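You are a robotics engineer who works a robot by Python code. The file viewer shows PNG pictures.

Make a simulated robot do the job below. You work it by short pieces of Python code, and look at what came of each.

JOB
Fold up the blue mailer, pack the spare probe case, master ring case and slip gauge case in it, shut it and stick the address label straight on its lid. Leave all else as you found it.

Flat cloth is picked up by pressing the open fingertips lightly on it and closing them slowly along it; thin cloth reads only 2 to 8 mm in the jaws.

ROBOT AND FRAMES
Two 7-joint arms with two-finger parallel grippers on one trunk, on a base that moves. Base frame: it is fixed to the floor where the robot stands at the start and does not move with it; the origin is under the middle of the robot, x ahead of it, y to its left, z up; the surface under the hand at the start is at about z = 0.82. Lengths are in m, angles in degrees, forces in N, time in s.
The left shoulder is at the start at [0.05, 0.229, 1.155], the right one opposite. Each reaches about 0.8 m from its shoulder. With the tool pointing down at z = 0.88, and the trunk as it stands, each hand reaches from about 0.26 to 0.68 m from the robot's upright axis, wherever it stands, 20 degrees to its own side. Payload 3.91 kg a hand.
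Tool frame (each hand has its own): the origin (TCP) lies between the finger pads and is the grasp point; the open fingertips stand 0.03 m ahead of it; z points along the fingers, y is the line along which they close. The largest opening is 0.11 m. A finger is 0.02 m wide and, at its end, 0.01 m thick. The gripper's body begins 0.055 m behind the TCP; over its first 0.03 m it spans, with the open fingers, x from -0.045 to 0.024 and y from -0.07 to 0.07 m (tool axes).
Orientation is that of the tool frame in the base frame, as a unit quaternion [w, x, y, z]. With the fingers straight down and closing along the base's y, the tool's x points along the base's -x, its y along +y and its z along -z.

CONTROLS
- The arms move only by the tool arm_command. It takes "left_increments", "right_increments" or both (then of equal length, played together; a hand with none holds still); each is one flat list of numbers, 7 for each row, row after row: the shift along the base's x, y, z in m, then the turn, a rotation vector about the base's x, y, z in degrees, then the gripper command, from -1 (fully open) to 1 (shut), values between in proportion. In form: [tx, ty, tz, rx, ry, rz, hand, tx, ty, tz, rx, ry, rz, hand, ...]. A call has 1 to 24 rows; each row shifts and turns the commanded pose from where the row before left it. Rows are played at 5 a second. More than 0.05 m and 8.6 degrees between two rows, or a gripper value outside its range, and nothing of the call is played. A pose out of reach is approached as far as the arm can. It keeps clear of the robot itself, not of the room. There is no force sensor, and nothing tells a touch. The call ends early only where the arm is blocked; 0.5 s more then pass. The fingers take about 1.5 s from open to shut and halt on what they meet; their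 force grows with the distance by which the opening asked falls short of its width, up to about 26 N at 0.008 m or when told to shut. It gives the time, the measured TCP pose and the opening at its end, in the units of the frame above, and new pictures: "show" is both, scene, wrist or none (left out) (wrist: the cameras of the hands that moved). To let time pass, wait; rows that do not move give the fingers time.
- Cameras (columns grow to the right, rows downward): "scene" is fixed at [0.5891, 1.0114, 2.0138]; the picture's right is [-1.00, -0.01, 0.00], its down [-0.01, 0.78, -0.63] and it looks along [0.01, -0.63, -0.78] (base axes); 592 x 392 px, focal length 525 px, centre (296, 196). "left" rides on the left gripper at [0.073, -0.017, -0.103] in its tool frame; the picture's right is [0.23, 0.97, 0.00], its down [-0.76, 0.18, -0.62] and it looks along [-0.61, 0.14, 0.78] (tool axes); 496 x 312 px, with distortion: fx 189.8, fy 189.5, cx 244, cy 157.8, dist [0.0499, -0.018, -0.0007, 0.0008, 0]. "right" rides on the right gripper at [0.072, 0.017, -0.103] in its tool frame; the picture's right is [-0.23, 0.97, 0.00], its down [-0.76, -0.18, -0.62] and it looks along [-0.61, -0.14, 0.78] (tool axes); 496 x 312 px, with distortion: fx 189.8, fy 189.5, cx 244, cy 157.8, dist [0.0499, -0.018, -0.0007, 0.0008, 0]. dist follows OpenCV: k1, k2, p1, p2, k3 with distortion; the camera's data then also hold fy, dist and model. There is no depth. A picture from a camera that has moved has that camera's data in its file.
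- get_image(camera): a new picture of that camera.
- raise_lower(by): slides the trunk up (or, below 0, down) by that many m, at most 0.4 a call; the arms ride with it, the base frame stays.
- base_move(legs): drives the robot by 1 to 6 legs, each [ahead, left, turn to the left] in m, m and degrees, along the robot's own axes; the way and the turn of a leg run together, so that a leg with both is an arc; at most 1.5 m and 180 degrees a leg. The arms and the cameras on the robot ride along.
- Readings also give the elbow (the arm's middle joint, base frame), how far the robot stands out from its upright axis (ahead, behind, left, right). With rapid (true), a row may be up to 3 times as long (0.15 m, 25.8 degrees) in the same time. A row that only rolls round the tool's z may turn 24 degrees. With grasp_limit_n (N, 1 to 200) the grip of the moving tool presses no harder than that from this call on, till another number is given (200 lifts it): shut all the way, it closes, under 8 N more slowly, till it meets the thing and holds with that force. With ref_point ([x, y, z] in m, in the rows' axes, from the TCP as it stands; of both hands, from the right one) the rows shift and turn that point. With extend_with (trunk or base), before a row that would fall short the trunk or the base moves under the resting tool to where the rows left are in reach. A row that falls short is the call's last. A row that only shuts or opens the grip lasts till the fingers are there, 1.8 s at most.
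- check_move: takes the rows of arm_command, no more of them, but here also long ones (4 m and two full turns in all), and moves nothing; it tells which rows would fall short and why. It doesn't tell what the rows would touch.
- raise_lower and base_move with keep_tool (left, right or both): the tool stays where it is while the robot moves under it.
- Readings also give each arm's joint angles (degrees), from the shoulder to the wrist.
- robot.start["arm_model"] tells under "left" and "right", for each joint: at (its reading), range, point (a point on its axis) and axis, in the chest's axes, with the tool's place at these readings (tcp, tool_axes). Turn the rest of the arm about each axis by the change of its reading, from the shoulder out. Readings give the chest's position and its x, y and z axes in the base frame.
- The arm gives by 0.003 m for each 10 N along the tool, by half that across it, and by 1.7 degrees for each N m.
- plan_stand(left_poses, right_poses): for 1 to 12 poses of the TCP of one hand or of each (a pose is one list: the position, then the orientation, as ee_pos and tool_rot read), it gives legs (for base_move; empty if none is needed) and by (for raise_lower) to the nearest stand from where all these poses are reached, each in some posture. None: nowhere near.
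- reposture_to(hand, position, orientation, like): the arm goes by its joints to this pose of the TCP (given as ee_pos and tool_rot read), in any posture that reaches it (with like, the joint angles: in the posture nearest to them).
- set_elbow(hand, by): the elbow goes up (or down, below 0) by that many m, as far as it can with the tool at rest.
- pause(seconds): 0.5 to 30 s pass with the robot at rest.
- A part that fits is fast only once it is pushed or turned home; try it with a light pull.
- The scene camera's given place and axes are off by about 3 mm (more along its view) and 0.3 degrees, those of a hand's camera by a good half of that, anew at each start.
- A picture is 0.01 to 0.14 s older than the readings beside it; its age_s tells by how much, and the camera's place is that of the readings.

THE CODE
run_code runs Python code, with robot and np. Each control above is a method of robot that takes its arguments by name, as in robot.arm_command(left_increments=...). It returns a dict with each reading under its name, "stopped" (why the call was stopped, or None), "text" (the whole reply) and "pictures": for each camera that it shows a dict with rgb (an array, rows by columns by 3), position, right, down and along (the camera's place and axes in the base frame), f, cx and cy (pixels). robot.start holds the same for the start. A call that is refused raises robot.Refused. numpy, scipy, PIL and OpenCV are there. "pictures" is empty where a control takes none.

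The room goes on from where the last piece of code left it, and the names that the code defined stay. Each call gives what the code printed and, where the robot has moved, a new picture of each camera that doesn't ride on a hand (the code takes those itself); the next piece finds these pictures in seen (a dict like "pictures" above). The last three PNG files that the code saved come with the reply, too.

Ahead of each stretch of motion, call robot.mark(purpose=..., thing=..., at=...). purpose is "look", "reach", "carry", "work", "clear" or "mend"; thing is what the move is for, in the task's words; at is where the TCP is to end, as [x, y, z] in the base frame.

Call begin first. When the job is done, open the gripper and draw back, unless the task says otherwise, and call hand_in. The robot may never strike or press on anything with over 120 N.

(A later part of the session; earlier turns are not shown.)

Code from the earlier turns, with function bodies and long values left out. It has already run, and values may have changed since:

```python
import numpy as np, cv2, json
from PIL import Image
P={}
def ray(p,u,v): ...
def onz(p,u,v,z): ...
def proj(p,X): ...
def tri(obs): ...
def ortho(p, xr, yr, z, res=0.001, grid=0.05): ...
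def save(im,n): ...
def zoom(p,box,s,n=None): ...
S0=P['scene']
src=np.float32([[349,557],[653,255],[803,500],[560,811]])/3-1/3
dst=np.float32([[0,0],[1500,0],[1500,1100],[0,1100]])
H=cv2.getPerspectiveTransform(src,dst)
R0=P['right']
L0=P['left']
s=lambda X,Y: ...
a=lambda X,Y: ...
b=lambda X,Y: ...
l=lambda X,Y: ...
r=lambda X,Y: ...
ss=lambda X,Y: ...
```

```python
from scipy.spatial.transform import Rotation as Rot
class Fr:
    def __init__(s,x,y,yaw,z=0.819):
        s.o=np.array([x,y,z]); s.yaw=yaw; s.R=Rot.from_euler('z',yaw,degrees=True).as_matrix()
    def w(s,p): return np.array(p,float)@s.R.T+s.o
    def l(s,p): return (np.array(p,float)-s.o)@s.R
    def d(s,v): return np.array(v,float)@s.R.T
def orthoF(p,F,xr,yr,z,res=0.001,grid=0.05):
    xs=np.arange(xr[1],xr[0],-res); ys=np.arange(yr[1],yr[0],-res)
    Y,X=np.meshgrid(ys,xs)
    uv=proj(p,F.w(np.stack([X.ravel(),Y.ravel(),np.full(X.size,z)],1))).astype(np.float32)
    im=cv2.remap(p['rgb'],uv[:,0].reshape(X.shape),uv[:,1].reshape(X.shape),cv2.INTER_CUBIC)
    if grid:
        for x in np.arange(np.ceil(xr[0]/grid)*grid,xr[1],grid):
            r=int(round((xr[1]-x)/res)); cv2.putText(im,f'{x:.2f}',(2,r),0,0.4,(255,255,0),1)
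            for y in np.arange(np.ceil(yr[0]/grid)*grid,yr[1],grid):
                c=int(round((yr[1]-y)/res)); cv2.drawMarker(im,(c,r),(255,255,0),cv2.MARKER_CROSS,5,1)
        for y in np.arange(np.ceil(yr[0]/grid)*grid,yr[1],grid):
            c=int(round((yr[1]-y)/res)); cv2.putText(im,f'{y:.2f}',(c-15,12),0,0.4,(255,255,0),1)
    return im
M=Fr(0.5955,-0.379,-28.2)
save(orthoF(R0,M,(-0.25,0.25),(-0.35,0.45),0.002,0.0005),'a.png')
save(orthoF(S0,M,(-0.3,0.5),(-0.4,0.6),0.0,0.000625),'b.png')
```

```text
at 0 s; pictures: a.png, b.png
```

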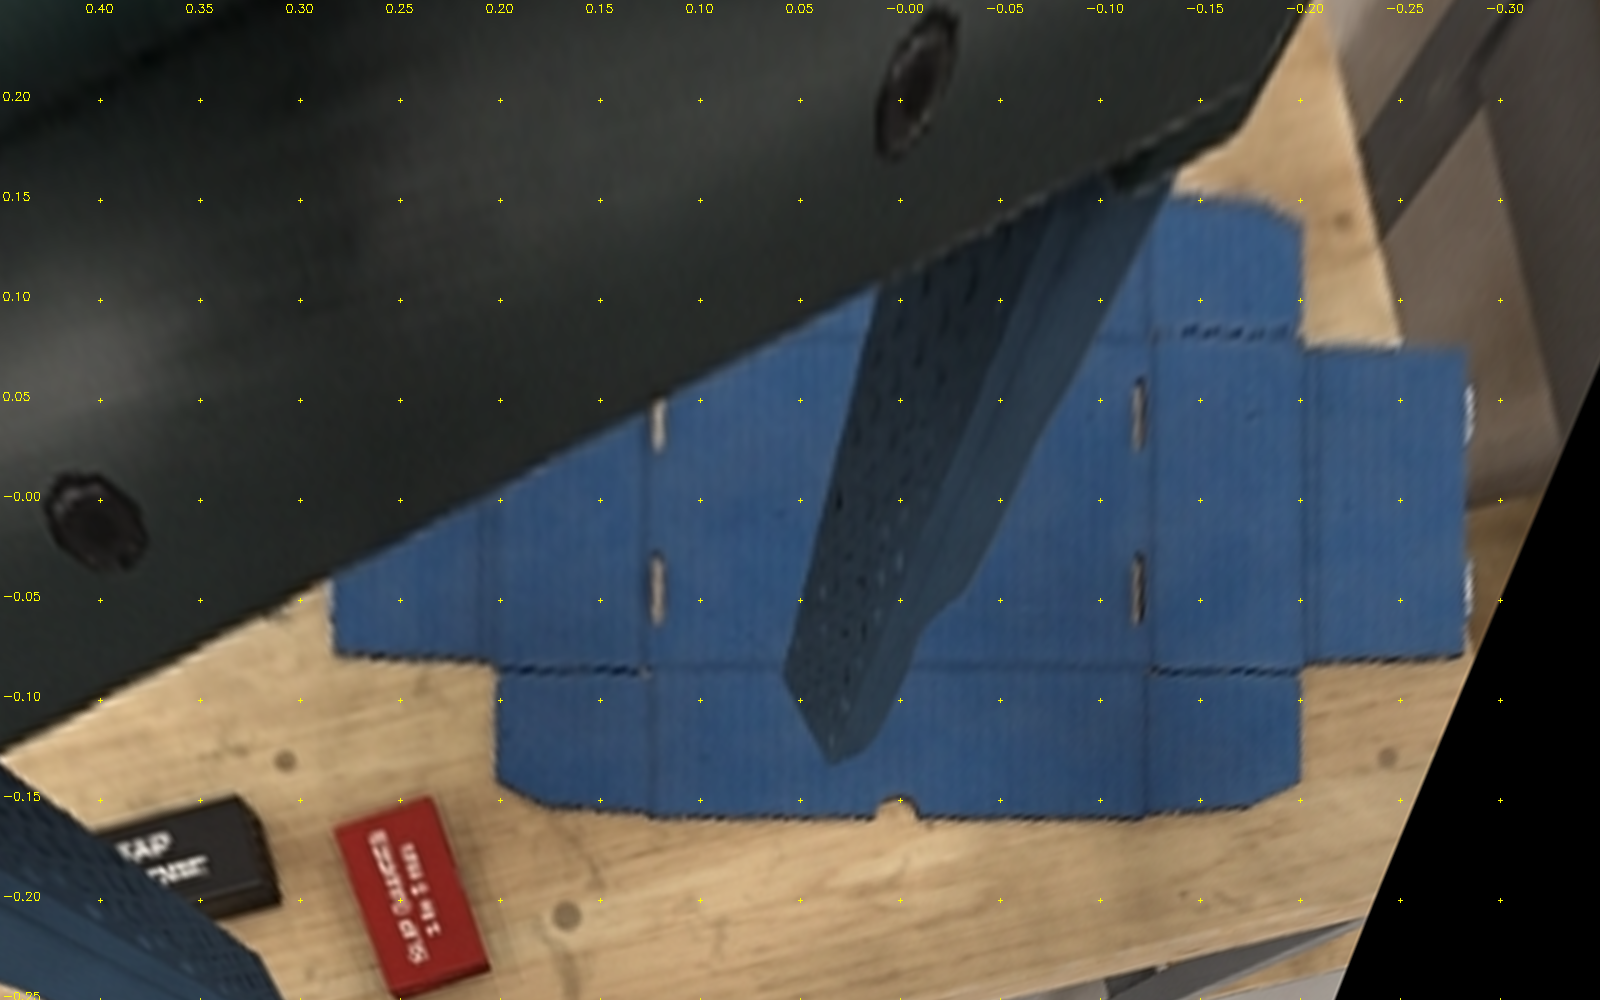

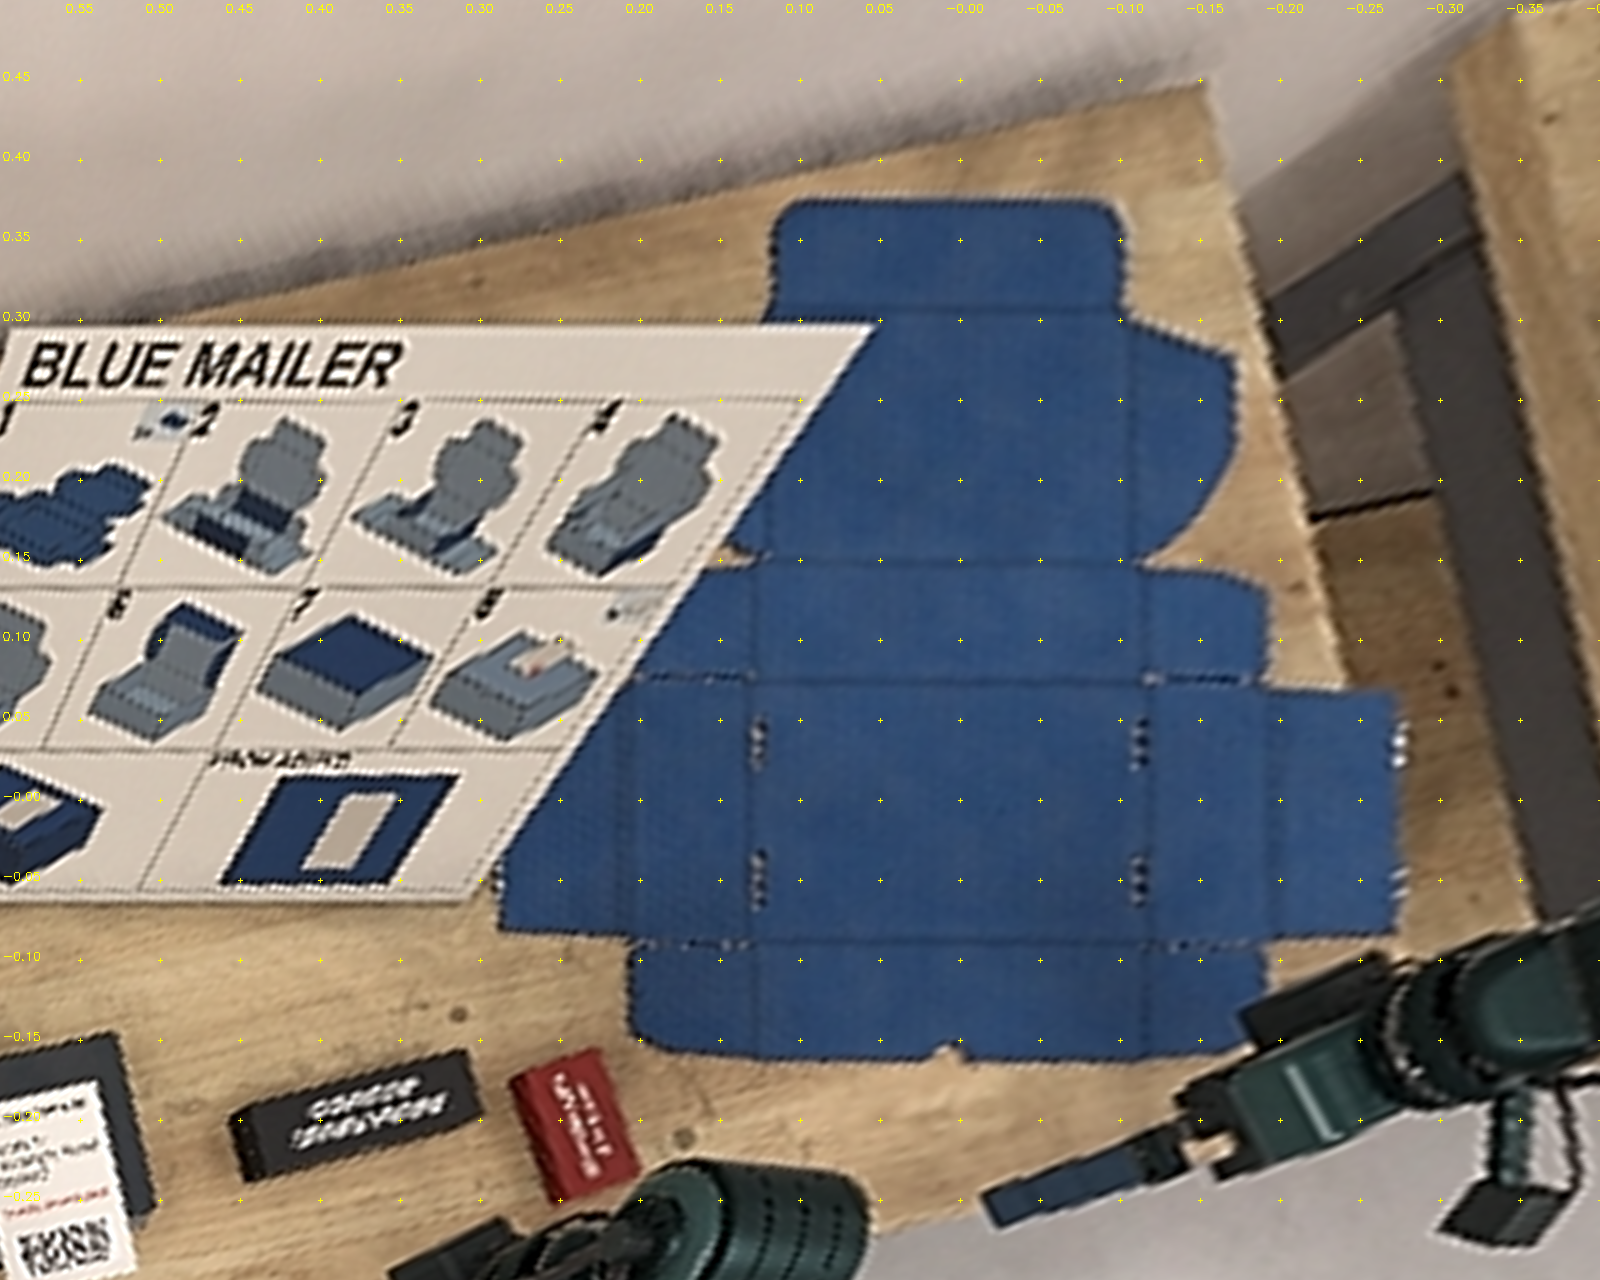

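```python
def ony(p,u,v,y):
    o,d=ray(p,u,v); return o+d*(y-o[1])/d[1]
zoom(S0,(380,120,592,370),6,'a.png')
print('toe',onz(*ss(1268,1020),0.03),'heel',onz(*ss(1420,1025),0.03))
for y in (0.08,0.12,0.16): print('knee L',ony(*ss(1240,850),y),'knee R',ony(*ss(1218,700),-y))
print('chest',ony(*ss(1388,385),0.05),ony(*ss(1388,385),0.0), 'head',ony(*ss(1465,20),0.0))
# table edges
for n,q in dict(fl=ss(882,1170),fm=ss(1000,790),fr=ss(1103,380),br=ss(643,127),bl=ss(10,1105),rend=ss(1075,157)).items():
    X=onz(*q,0.819); print(n,X.round(3),M.l(X).round(3))
for n,q in dict(e1=r(20,172),e2=r(700,207),e3=r(1400,222),re1=a(30,360),re2=a(495,955),re3=a(770,1290)).items():
    X=onz(*q,0.819); print(n,X.round(3),M.l(X).round(3))
print('shelf', tri([r(1212,138),l(877,240)]))
print('leg foot R',onz(*r(500,107),0.0),onz(*r(1222,132),0.0))
for z in (0.15,0.2,0.25,0.3): print('shelf edge',z,onz(*r(460,130),z),onz(*r(1318,157),z))
# board
for n,q in dict(bl=ss(560,811),br=ss(803,500)).items():
    X=onz(*q,0.822); print(n,X.round(3),M.l(X).round(3))
for z in (1.0,1.05,1.1,1.15): print(z,M.l(onz(*ss(349,557),z)).round(3),M.l(onz(*ss(653,255),z)).round(3))
```

```text
toe [0.09409317 0.12898252 0.03      ] heel [-0.10629203  0.13426791  0.03      ]
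knee L [0.18702845 0.08       0.39148603] knee R [ 0.20542959 -0.08        0.46806285]
knee L [0.20429585 0.12       0.46115809] knee R [ 0.191368   -0.12        0.41141131]
knee L [0.22156326 0.16       0.53083015] knee R [ 0.17730641 -0.16        0.35475978]
chest [0.1834268  0.05       1.10619552] [0.16232876 0.         1.05899329] head [0.1939743  0.         1.40854269]
fl [0.598 0.602 0.819] [-0.461  0.865  0.   ]
fm [0.498 0.267 0.819] [-0.391  0.523  0.   ]
fr [ 0.366 -0.259  0.819] [-0.259 -0.003  0.   ]
br [ 0.921 -0.725  0.819] [ 0.45  -0.151  0.   ]
bl [1.272 0.557 0.819] [0.154 1.145 0.   ]
rend [ 0.37  -0.665  0.819] [-0.063 -0.359  0.   ]
e1 [ 0.311 -0.486  0.819] [-0.2   -0.229  0.   ]
e2 [ 0.41  -0.129  0.819] [-0.282  0.133  0.   ]
e3 [0.512 0.256 0.819] [-0.374  0.52   0.   ]
re1 [ 0.394 -0.594  0.819] [-0.076 -0.285  0.   ]
re2 [ 0.549 -0.64   0.819] [ 0.082 -0.252  0.   ]
re3 [ 0.679 -0.676  0.819] [ 0.214 -0.222  0.   ]
shelf (array([ 0.69746261,  0.68917801, -0.01370814]), [0.0036700585108528218, 0.0036700585108528886])
leg foot R [ 0.36447249 -0.51067075  0.        ] [0.69109589 0.69379304 0.        ]
shelf edge 0.15 [ 0.37380324 -0.53031174  0.15      ] [0.71660142 0.74567564 0.15      ]
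shelf edge 0.2 [ 0.37173341 -0.50875817  0.2       ] [0.697759  0.7047971 0.2      ]
shelf edge 0.25 [ 0.36966357 -0.48720461  0.25      ] [0.67891657 0.66391856 0.25      ]
shelf edge 0.3 [ 0.36759374 -0.46565104  0.3       ] [0.66007415 0.62304001 0.3       ]
bl [0.884 0.293 0.822] [-0.064  0.729  0.003]
br [ 0.687 -0.076  0.822] [-0.063  0.31   0.003]
1.0 [0.151 0.686 0.181] [0.149 0.233 0.181]
1.05 [0.11  0.713 0.231] [0.109 0.281 0.231]
1.1 [0.07  0.739 0.281] [0.069 0.33  0.281]
1.15 [0.03  0.765 0.331] [0.029 0.379 0.331]
at 0 s; pictures: a.png
```

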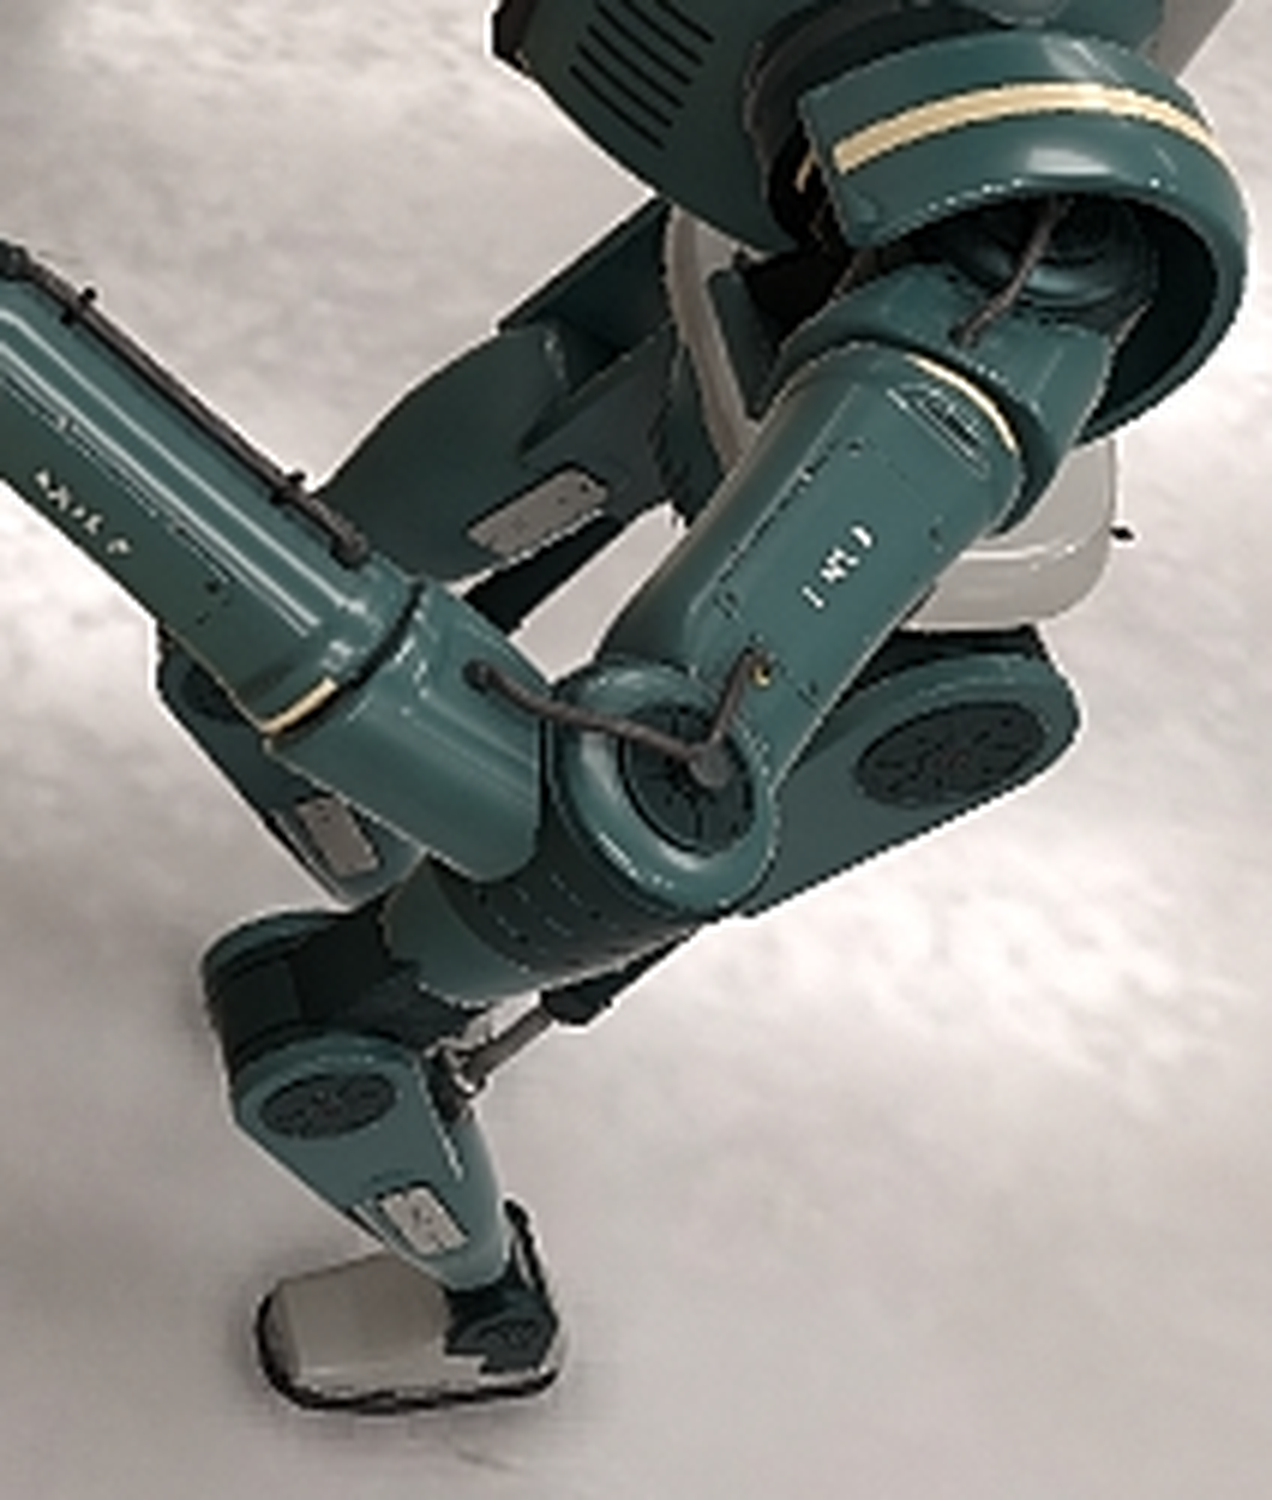

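```python
def q2R(q): return Rot.from_quat([q[1],q[2],q[3],q[0]]).as_matrix()
def R2q(R):
    q=Rot.from_matrix(R).as_quat(); return [q[3],q[0],q[1],q[2]]
st=robot.start
Rt=q2R(st['right_tool_rot']); pt=np.array(st['right_ee_pos'])
def toolplane(p,pt,Rt,x0,res=0.0002):
    ys=np.arange(-0.11,0.11,res); zs=np.arange(0.05,-0.09,-res)
    Y,Z=np.meshgrid(ys,zs)
    W=np.stack([np.full(Y.size,x0),Y.ravel(),Z.ravel()],1)@Rt.T+pt
    uv=proj(p,W).astype(np.float32)
    im=cv2.remap(p['rgb'],uv[:,0].reshape(Y.shape),uv[:,1].reshape(Y.shape),cv2.INTER_CUBIC)
    im=np.clip(im.astype(float)*1.5,0,255).astype(np.uint8)
    for y in np.arange(-0.1,0.101,0.01):
        for z in np.arange(-0.08,0.05,0.01):
            cv2.drawMarker(im,(int((y+0.11)/res),int((0.05-z)/res)),(255,0,0) if abs(z)<1e-6 or abs(y)<1e-6 else (255,255,0),cv2.MARKER_CROSS,5,1)
    return im
save(toolplane(R0,pt,Rt,0.01),'a.png')
zoom(S0,(320,130,390,260),8,'b.png'); zoom(S0,(345,0,425,130),8,'c.png');
AM=st['arm_model']
def fk(side,q,full=False):
    m=AM[side]; R=np.eye(3); t=np.zeros(3); pts=[]; axs=[]
    for i in range(7):
        a=np.array(m['axis'][i]); a=a/np.linalg.norm(a); c=np.array(m['point'][i])
        pts.append(R@c+t); axs.append(R@a)
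        th=np.radians(q[i]-m['at'][i]); K=np.array([[0,-a[2],a[1]],[a[2],0,-a[0]],[-a[1],a[0],0]])
        Ri=np.eye(3)+np.sin(th)*K+(1-np.cos(th))*K@K
        t=R@(c-Ri@c)+t; R=R@Ri
    p=R@np.array(m['tcp'])+t; Rw=R@np.array(m['tool_axes']).T
    return (p,Rw,np.array(pts),np.array(axs)) if full else (p,Rw)
def ik(side,p,R,q0,it=60):
    q=np.array(q0,float); lim=np.array(AM[side]['range'],float); lo=lim[:,0]+3; hi=lim[:,1]-3
    for k in range(it):
        pp,RR,pts,axs=fk(side,q,True)
        e=np.r_[p-pp,0.2*Rot.from_matrix(R@RR.T).as_rotvec()]
        if np.linalg.norm(e)<2e-4: break
        J=np.vstack([np.cross(axs,pp-pts).T,0.2*axs.T])
        w=np.ones(7)
        for _ in range(3):
            Jw=J*w; dq=np.degrees(Jw.T@np.linalg.solve(Jw@Jw.T+1e-4*np.eye(6),e))
            bad=((q<=lo+1e-6)&(dq<0))|((q>=hi-1e-6)&(dq>0))
            if not bad.any(): break
            w[bad]=0
        dq*=min(1,15/max(abs(dq).max(),1e-9)); q=np.clip(q+dq,lo,hi)
    return q,float(np.linalg.norm(e))
print(fk('left',AM['left']['at']))
```

```text
(array([ 0.4854,  0.3358, -0.0428]), array([[-1.0e+00, -1.5e-03, -4.0e-04],
       [-1.5e-03,  1.0e+00, -5.0e-04],
       [ 4.0e-04, -5.0e-04, -1.0e+00]]))
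at 0 s; pictures: a.png, b.png, c.png
```

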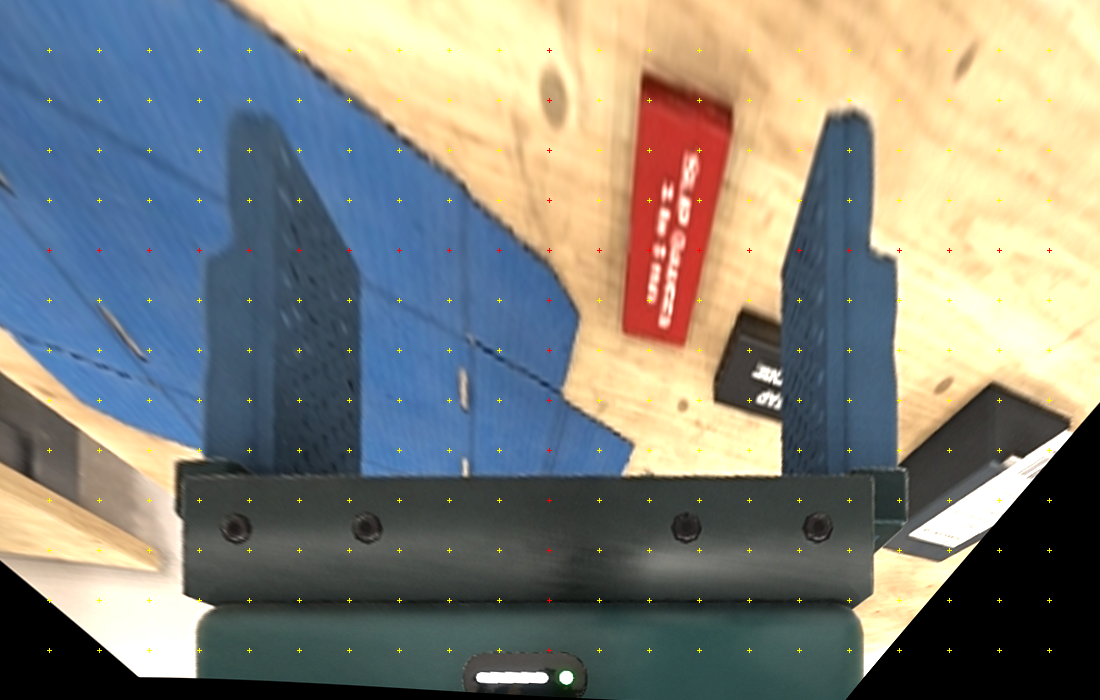

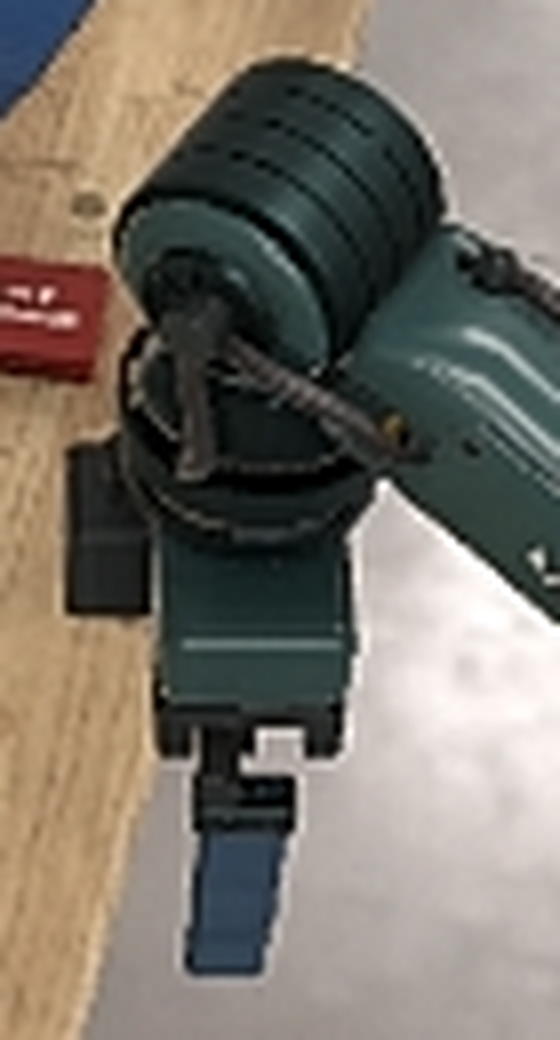

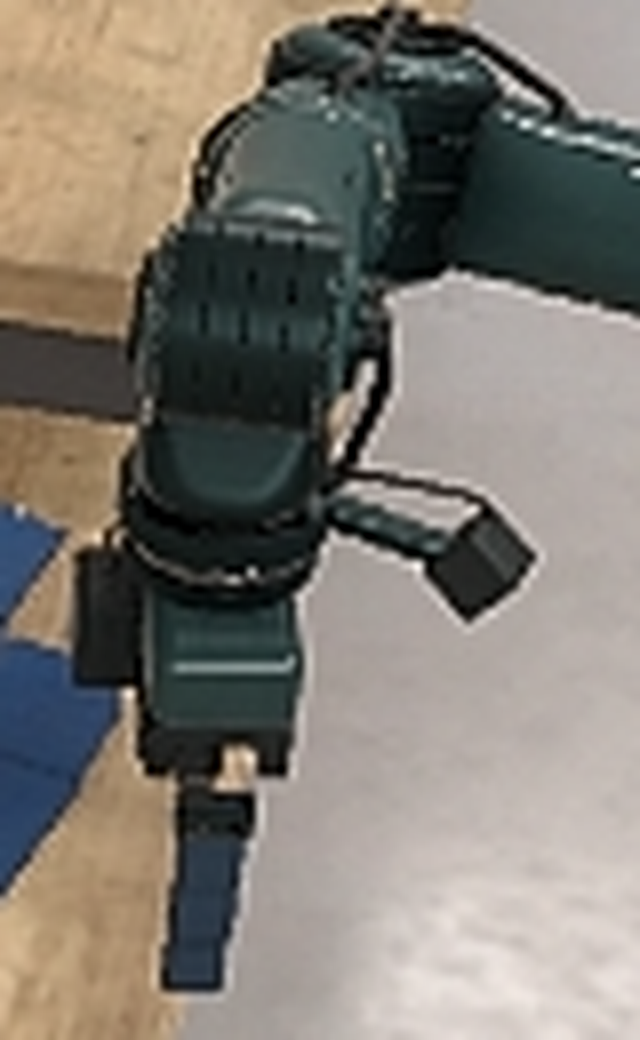

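```python
def unit(v): v=np.array(v,float); return v/np.linalg.norm(v)
def TR(z,x):
    z=unit(z); x=np.array(x,float); x=unit(x-z*(x@z)); return np.stack([x,np.cross(z,x),z],1)
def rot(ax,deg): return Rot.from_rotvec(unit(ax)*np.radians(deg)).as_matrix()
EX,EY,EZ=np.eye(3)
DOWN=TR([0,0,-1],[-1,0,0])
def ori(yaw=0,lean=0,side=0):
    # yaw about z first, then lean (tool points toward +u), side (tool points toward +v)
    return rot(EX,side)@rot(EY,-lean)@rot(EZ,yaw)@DOWN
def solve(side,pw,Rw,stand,hz=1.155,q0=None,n=10):
    B=Fr(stand[0],stand[1],stand[2],hz)
    p=B.l(pw); R=B.R.T@Rw; best=None
    rs=np.random.RandomState(0)
    for k in range(n):
        q=np.array(AM[side]['at'] if q0 is None else q0,float)
        if k: q=q+rs.randn(7)*np.array([20,20,20,20,20,10,70])
        q,e=ik(side,p,R,q)
        if best is None or e<best[1]: best=(q,e)
        if e<5e-4: break
    return best
M1=Fr(*M.w([-0.055,-0.025,0])[:2],-28.2)
def flap_pose(th,phi,beta,s=0.16,rr=0.04):
    Rl=rot(EY,-th); r=np.array([0,-np.cos(np.radians(phi)),np.sin(np.radians(phi))])
    p=np.array([s,-0.114,0])+rr*r
    d=-r*np.cos(np.radians(beta))+EX*np.sin(np.radians(beta))
    return Rl@p+[0.081,0,0.002],Rl@TR(d,EX)
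keys=[('left','hold0',M,[0.015,0.06,0.03],ori(0,8)),('left','hold',M1,[0.015,0.06,0.03],ori(0,8)),('left','hold25',M1,[0.0,0.06,0.03],ori(0,25)),
('right','front0',M1,[-0.105,-0.085,0.03],ori(90,2.5)),('right','front0b',M1,[-0.105,-0.085,0.03],ori(-90,2.5)),('right','front1',M1,[0,-0.085,0.085],ori(90,2.5)),
('right','flap0',M1,[0.235,-0.124,0.03],ori(180,0,2.5)),('right','flap0b',M1,[0.235,-0.124,0.03],ori(180,12,2.5)),
('right','flap1',M1,*flap_pose(0,55,15)),('right','flap2',M1,*flap_pose(55,35,15)),('right','flap3',M1,*flap_pose(112,15,15)),
('right','side0',M1,[0,-0.23,0.025],ori(0,0,2.5)),('left','side0',M1,[-0.03,0.23,0.03],ori(0,0,-2.5)),
('left','tuck',M1,[0.08,0.0,0.28],ori(90,60)),('left','box',M1,[0.03,-0.03,0.04],ori(0,10)),
('left','ring',Fr(0,0,0),[0.695,0.485,0.035],ori(0,0)),('left','ringlean',Fr(0,0,0),[0.695,0.485,0.035],ori(0,10,15)),('left','label',Fr(0,0,0),[0.58,0.28,0.09],ori(70,75))]
for su,sv,hd in [(-0.45,-0.03,-24),(-0.45,0.0,-22)]:
    c=M.w([su,sv,0]); stand=(c[0],c[1],hd); print('stand',np.round(stand,3),'table dist',round((-0.251-0.232*sv-su)*0.974,3))
    for hz in (1.155,):
        for side,n,F,p,R in keys:
            q,e=solve(side,F.w(p),F.R@R,stand,hz)
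            print(' ',hz,side,n,q.round(0),round(e,4))
```

```text
stand [  0.185  -0.193 -24.   ] table dist 0.201
  1.155 left hold0 [ 70.  23. -85.  94.  64. -85.  67.] 0.0
  1.155 left hold [ 68.  23. -87. 104.  62. -88.  77.] 0.0
  1.155 left hold25 [ 65.  25. -92. 117.  39. -89.  88.] 0.0
  1.155 right front0 [  69.   37.  -97.  132. -117.   88. -169.] 0.0001
  1.155 right front0b [  58.   37.  -85.  132. -122.   96.    6.] 0.0
  1.155 right front1 [ 131.   10. -144.  121.  -83.   33. -169.] 0.0428
  1.155 right flap0 [ 77.  15. -87.  42. -96.  80.  31.] 0.0
  1.155 right flap0b [  74.   24.  -84.   61. -109.   72.   43.] 0.0
  1.155 right flap1 [ 66.  35. -75.  63. -81.  52.  24.] 0.0
  1.155 right flap2 [ 31.  56. -45. 103. -48.  15. -45.] 0.0
  1.155 right flap3 [   6.   54.  -29.  102.  -10.   58. -139.] 0.0
  1.155 right side0 [  57.   62.  -76.  118. -109.   82. -121.] 0.0001
  1.155 left side0 [ 63.  55. -81. 117.  72. -83.  58.] 0.0
  1.155 left tuck [  80.   10.  -74.  115.   24. -106.  169.] 0.0
  1.155 left box [ 71.   6. -89.  91.  62. -88.  81.] 0.0
  1.155 left ring [  52.   74. -127.    5.  161.  -77.  -53.] 0.0105
  1.155 left ringlean [  76.   97. -111.   51.  104.  -49.  -24.] 0.0002
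  1.155 left label [  82.  143. -133.  117.   78.   30.   65.] 0.0
stand [  0.199  -0.166 -22.   ] table dist 0.194
  1.155 left hold0 [ 70.  16. -86.  89.  64. -85.  67.] 0.0001
  1.155 left hold [ 69.  15. -89.  99.  62. -88.  78.] 0.0
  1.155 left hold25 [ 67.  17. -93. 112.  41. -89.  90.] 0.0
  1.155 right front0 [  75.   45. -104.  137. -117.   82. -169.] 0.0
  1.155 right front0b [  56.   46.  -84.  137. -122.   94.    4.] 0.0001
  1.155 right front1 [ 124.   24. -144.  126.  -94.   44. -169.] 0.0269
  1.155 right flap0 [ 77.  24. -86.  49. -96.  80.  32.] 0.0001
  1.155 right flap0b [  74.   31.  -84.   66. -108.   72.   43.] 0.0001
  1.155 right flap1 [ 65.  42. -75.  65. -78.  52.  21.] 0.0001
  1.155 right flap2 [ 24.  62. -38. 103. -34.  18. -57.] 0.0
  1.155 right flap3 [   4.   62.  -31.  101.    1.   62. -146.] 0.0001
  1.155 right side0 [  56.   70.  -75.  119. -107.   79. -125.] 0.0
  1.155 left side0 [ 64.  47. -82. 115.  71. -85.  61.] 0.0
  1.155 left tuck [  80.    3.  -75.  109.   23. -105.  169.] 0.0
  1.155 left box [ 72.  -2. -90.  84.  62. -87.  80.] 0.0
  1.155 left ring [  67.   87. -103.   34.  120.  -70.  -36.] 0.0
  1.155 left ringlean [  72.  100. -104.   63.   95.  -50.  -13.] 0.0
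  1.155 left label [  84.  144. -135.  123.   83.   28.   55.] 0.0
at 0 s; pictures: none, as the robot has not moved
```

```python
def show(r,keys=('t','stopped','left_ee_pos','left_tool_rot','left_finger_gap','left_joint angles','right_ee_pos','right_tool_rot','right_finger_gap','right_joint angles','robot x, y, heading','chest position')):
    for k in keys:
        if k in r: print(k,r[k])
def pics(cams=('left','right')):
    out={}
    for c in cams: out[c]=robot.get_image(camera=c)['pictures'][c]
    return out
def big(p,n,s=3,flip=False):
    im=Image.fromarray(p['rgb']); im=im.resize((im.width*s,im.height*s),Image.LANCZOS)
    if flip: im=im.rotate(180)
    im.save(n)
robot.mark(purpose='reach',thing='blue mailer',at=[0.762,-0.077,1.11])
r_=robot.base_move(legs=[[0.218,-0.1437,-23.9]])
print(r_['text']); LAST=r_
P1=pics(('left','right','scene'))
big(P1['left'],'a.png',3,True); big(P1['right'],'b.png',3,True)
```

```text
t: 6.1
left_ee_pos: [0.7228, 0.0127, 1.1125]
left_tool_rot: [0.0, 0.167, 0.986, -0.001]
left_finger_gap: 0.1101
left_joint angles: [93.4, 53.7, -67.7, 86.4, 90.6, -115.2, 33.3]
left_elbow: [0.5449, 0.2183, 1.1713]
right_ee_pos: [0.4981, -0.3772, 1.068]
right_tool_rot: [0.0, 0.166, 0.986, -0.001]
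right_finger_gap: 0.1101
right_joint angles: [86.9, 31.4, -66.8, 108.9, -85.4, 111.2, -102.2]
right_elbow: [0.3331, -0.6021, 1.1495]
trunk travel left (down, up): [-0.375, 0.128]
robot x, y, heading: [0.1546, -0.1411, -19.3]
stands out: [0.533, 0.295, 0.536, 0.442]
chest position: [0.153, -0.1439, 1.1542]
chest axes: [[0.944, -0.3298, 0.0], [0.3298, 0.944, 0.0], [0.0, 0.0, 1.0]]
stopped in leg 1: the robot was blocked (the scanner: something stands in the base's way); the commanded pose is now the measured one
at 6 s; pictures: scene, a.png, b.png
```

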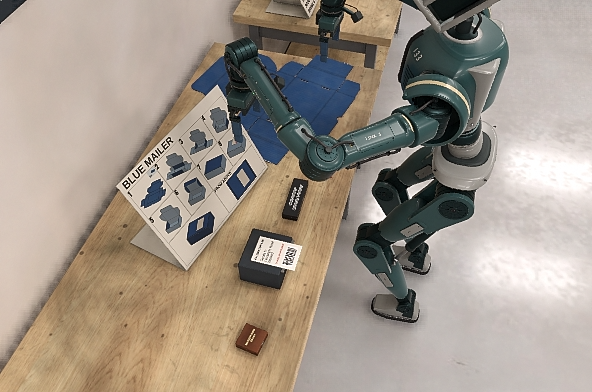

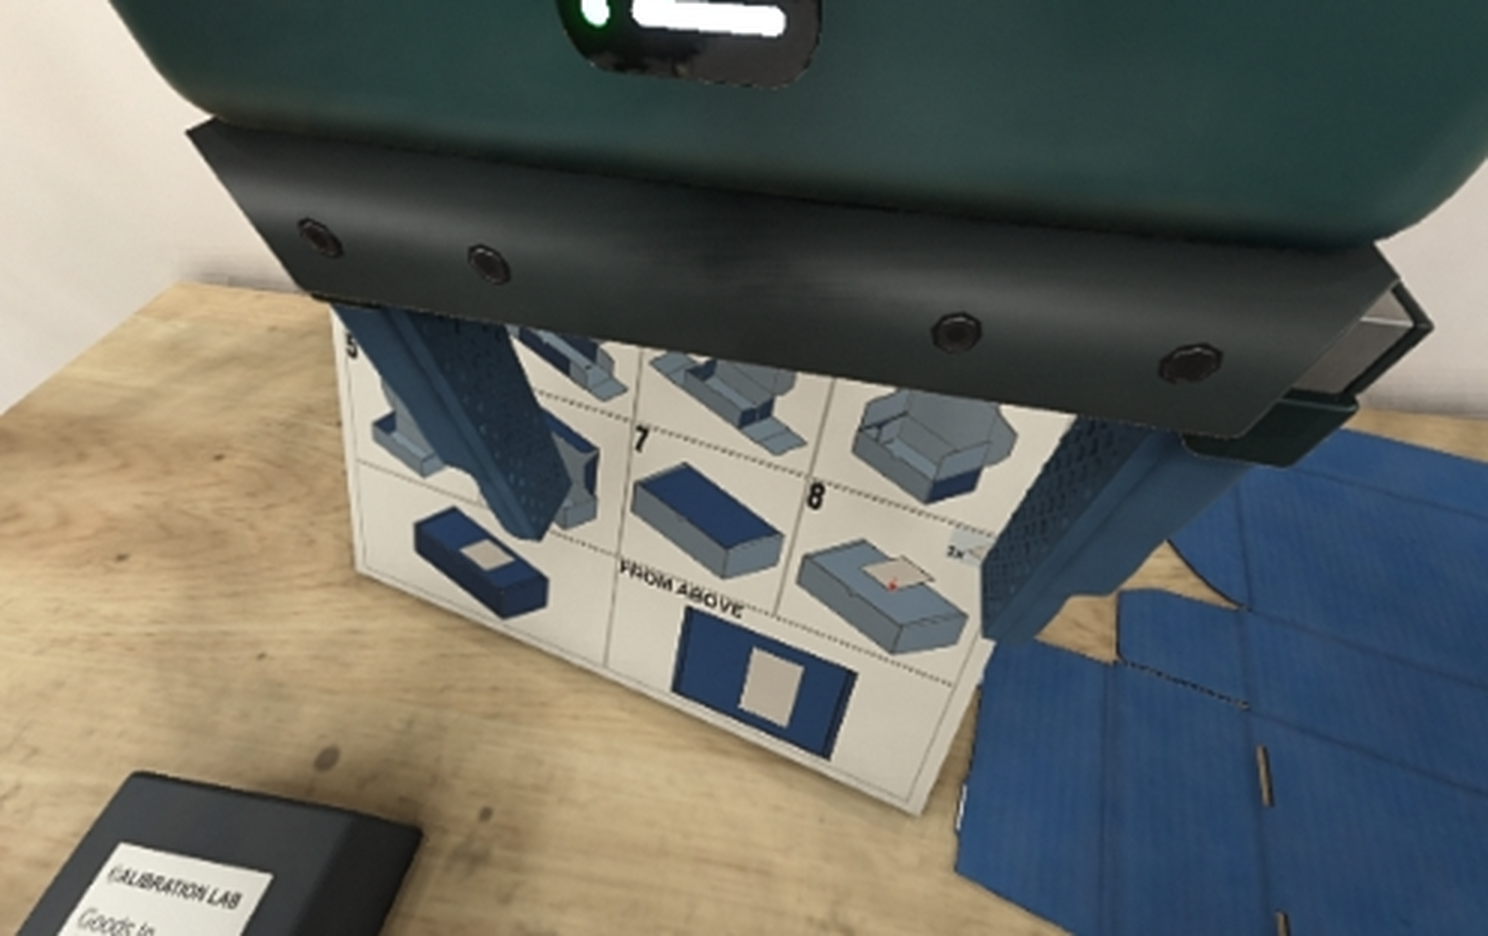

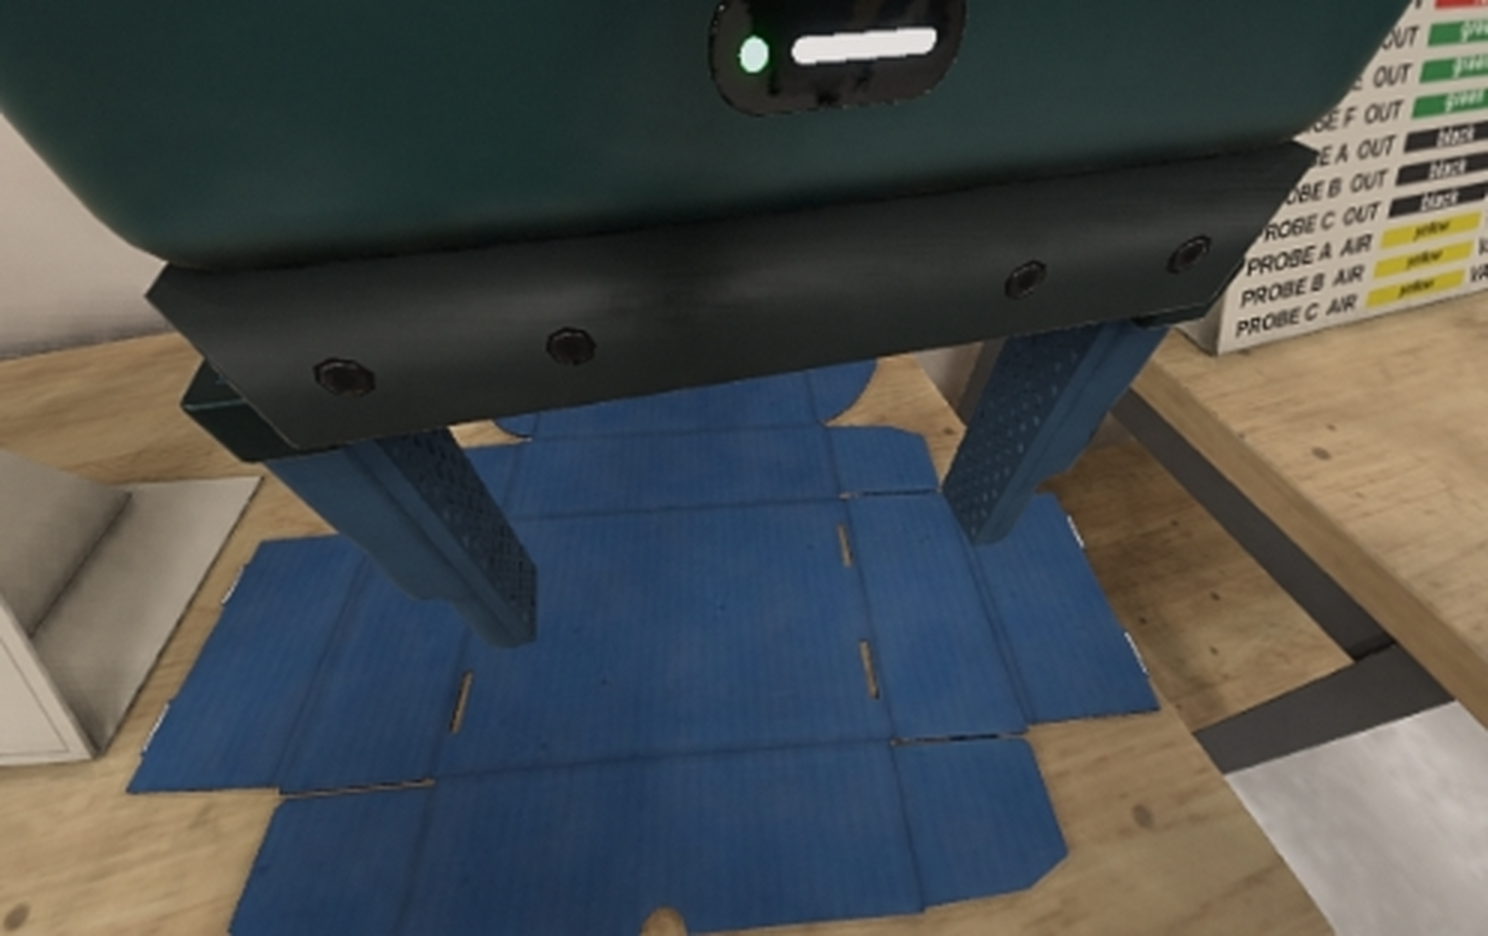

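```python
R1=P1['right'];L1=P1['left']
def fl(p,X,Y,s=3): return (p,495-(X/s-.5),311-(Y/s-.5))
X,e=tri([fl(R1,1220,353),ss(925,57)]); print('board2 corner',X.round(3),M.l(X).round(3),e)
for z in (X[2],):
    for q in [ss(700,45),ss(1080,108),fl(R1,1140,352),fl(R1,1488,655)]: print(M.l(onz(*q,z)).round(3))
for n,o in dict(knot1=[b(1115,182),fl(R1,16,916)],knot4=[a(143,163),fl(R1,1143,815)],slotLF=[b(773,733),fl(R1,462,702)],slotRF=[a(988,672),fl(R1,870,670)],slotRB=[a(1055,948),fl(R1,845,545)],Lin=[b(1435,768),fl(R1,127,792),fl(L1,955,870)],Lear=[a(390,163),fl(R1,1068,853)]).items():
    X,e=tri(o); print(n,X.round(4),M.l(X).round(4),np.round(e,4))
save(orthoF(R1,M,(-0.2,0.3),(-0.4,0.4),0.002,0.0005),'a.png')
save(orthoF(L1,M,(-0.15,0.35),(-0.1,0.5),0.002,0.0005),'b.png')
# board plane
def planeview(p,o,ex,ey,w,h,res):
    A,B=np.meshgrid(np.arange(0,w,res),np.arange(0,h,res))
    uv=proj(p,o+A.reshape(-1,1)*ex+B.reshape(-1,1)*ey).astype(np.float32)
    return cv2.remap(p['rgb'],uv[:,0].reshape(A.shape),uv[:,1].reshape(A.shape),cv2.INTER_CUBIC)
dn=unit([-0.148,0,-0.26])
save(planeview(L1,M.w(np.array([0.087,0.62,0.26])+0.06*dn),M.d([0,-1,0]),M.d(dn),0.33,0.25,0.00022),'c.png')
```

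```text
board2 corner [ 0.556 -0.928  0.802] [ 0.225 -0.503 -0.017] [0.007477127360375347, 0.007477127360375403]
[ 0.505 -0.367 -0.017]
[-0.016 -0.482 -0.017]
[ 0.241 -0.441 -0.017]
[-0.058 -0.518 -0.017]
knot1 [ 0.5152 -0.131   0.9052] [-0.1879  0.1806  0.0862] [0.0572 0.0572]
knot4 [ 0.3662 -0.5319  0.8216] [-0.1298 -0.2431  0.0026] [0.0005 0.0005]
slotLF [ 0.61   -0.2493  0.8242] [-0.0485  0.1212  0.0052] [0.0008 0.0008]
slotRF [ 0.4973 -0.4589  0.8242] [-0.0488 -0.1168  0.0052] [0.001 0.001]
slotRB [ 0.5726 -0.4992  0.825 ] [ 0.0366 -0.1167  0.006 ] [0.001 0.001]
Lin [ 0.6594 -0.0924  0.8226] [-0.0791  0.2828  0.0036] [0.0013 0.0007 0.0009]
Lear [ 0.3762 -0.4848  0.8241] [-0.1433 -0.1969  0.0051] [0.0004 0.0004]
at 6 s; pictures: a.png, b.png, c.png
```

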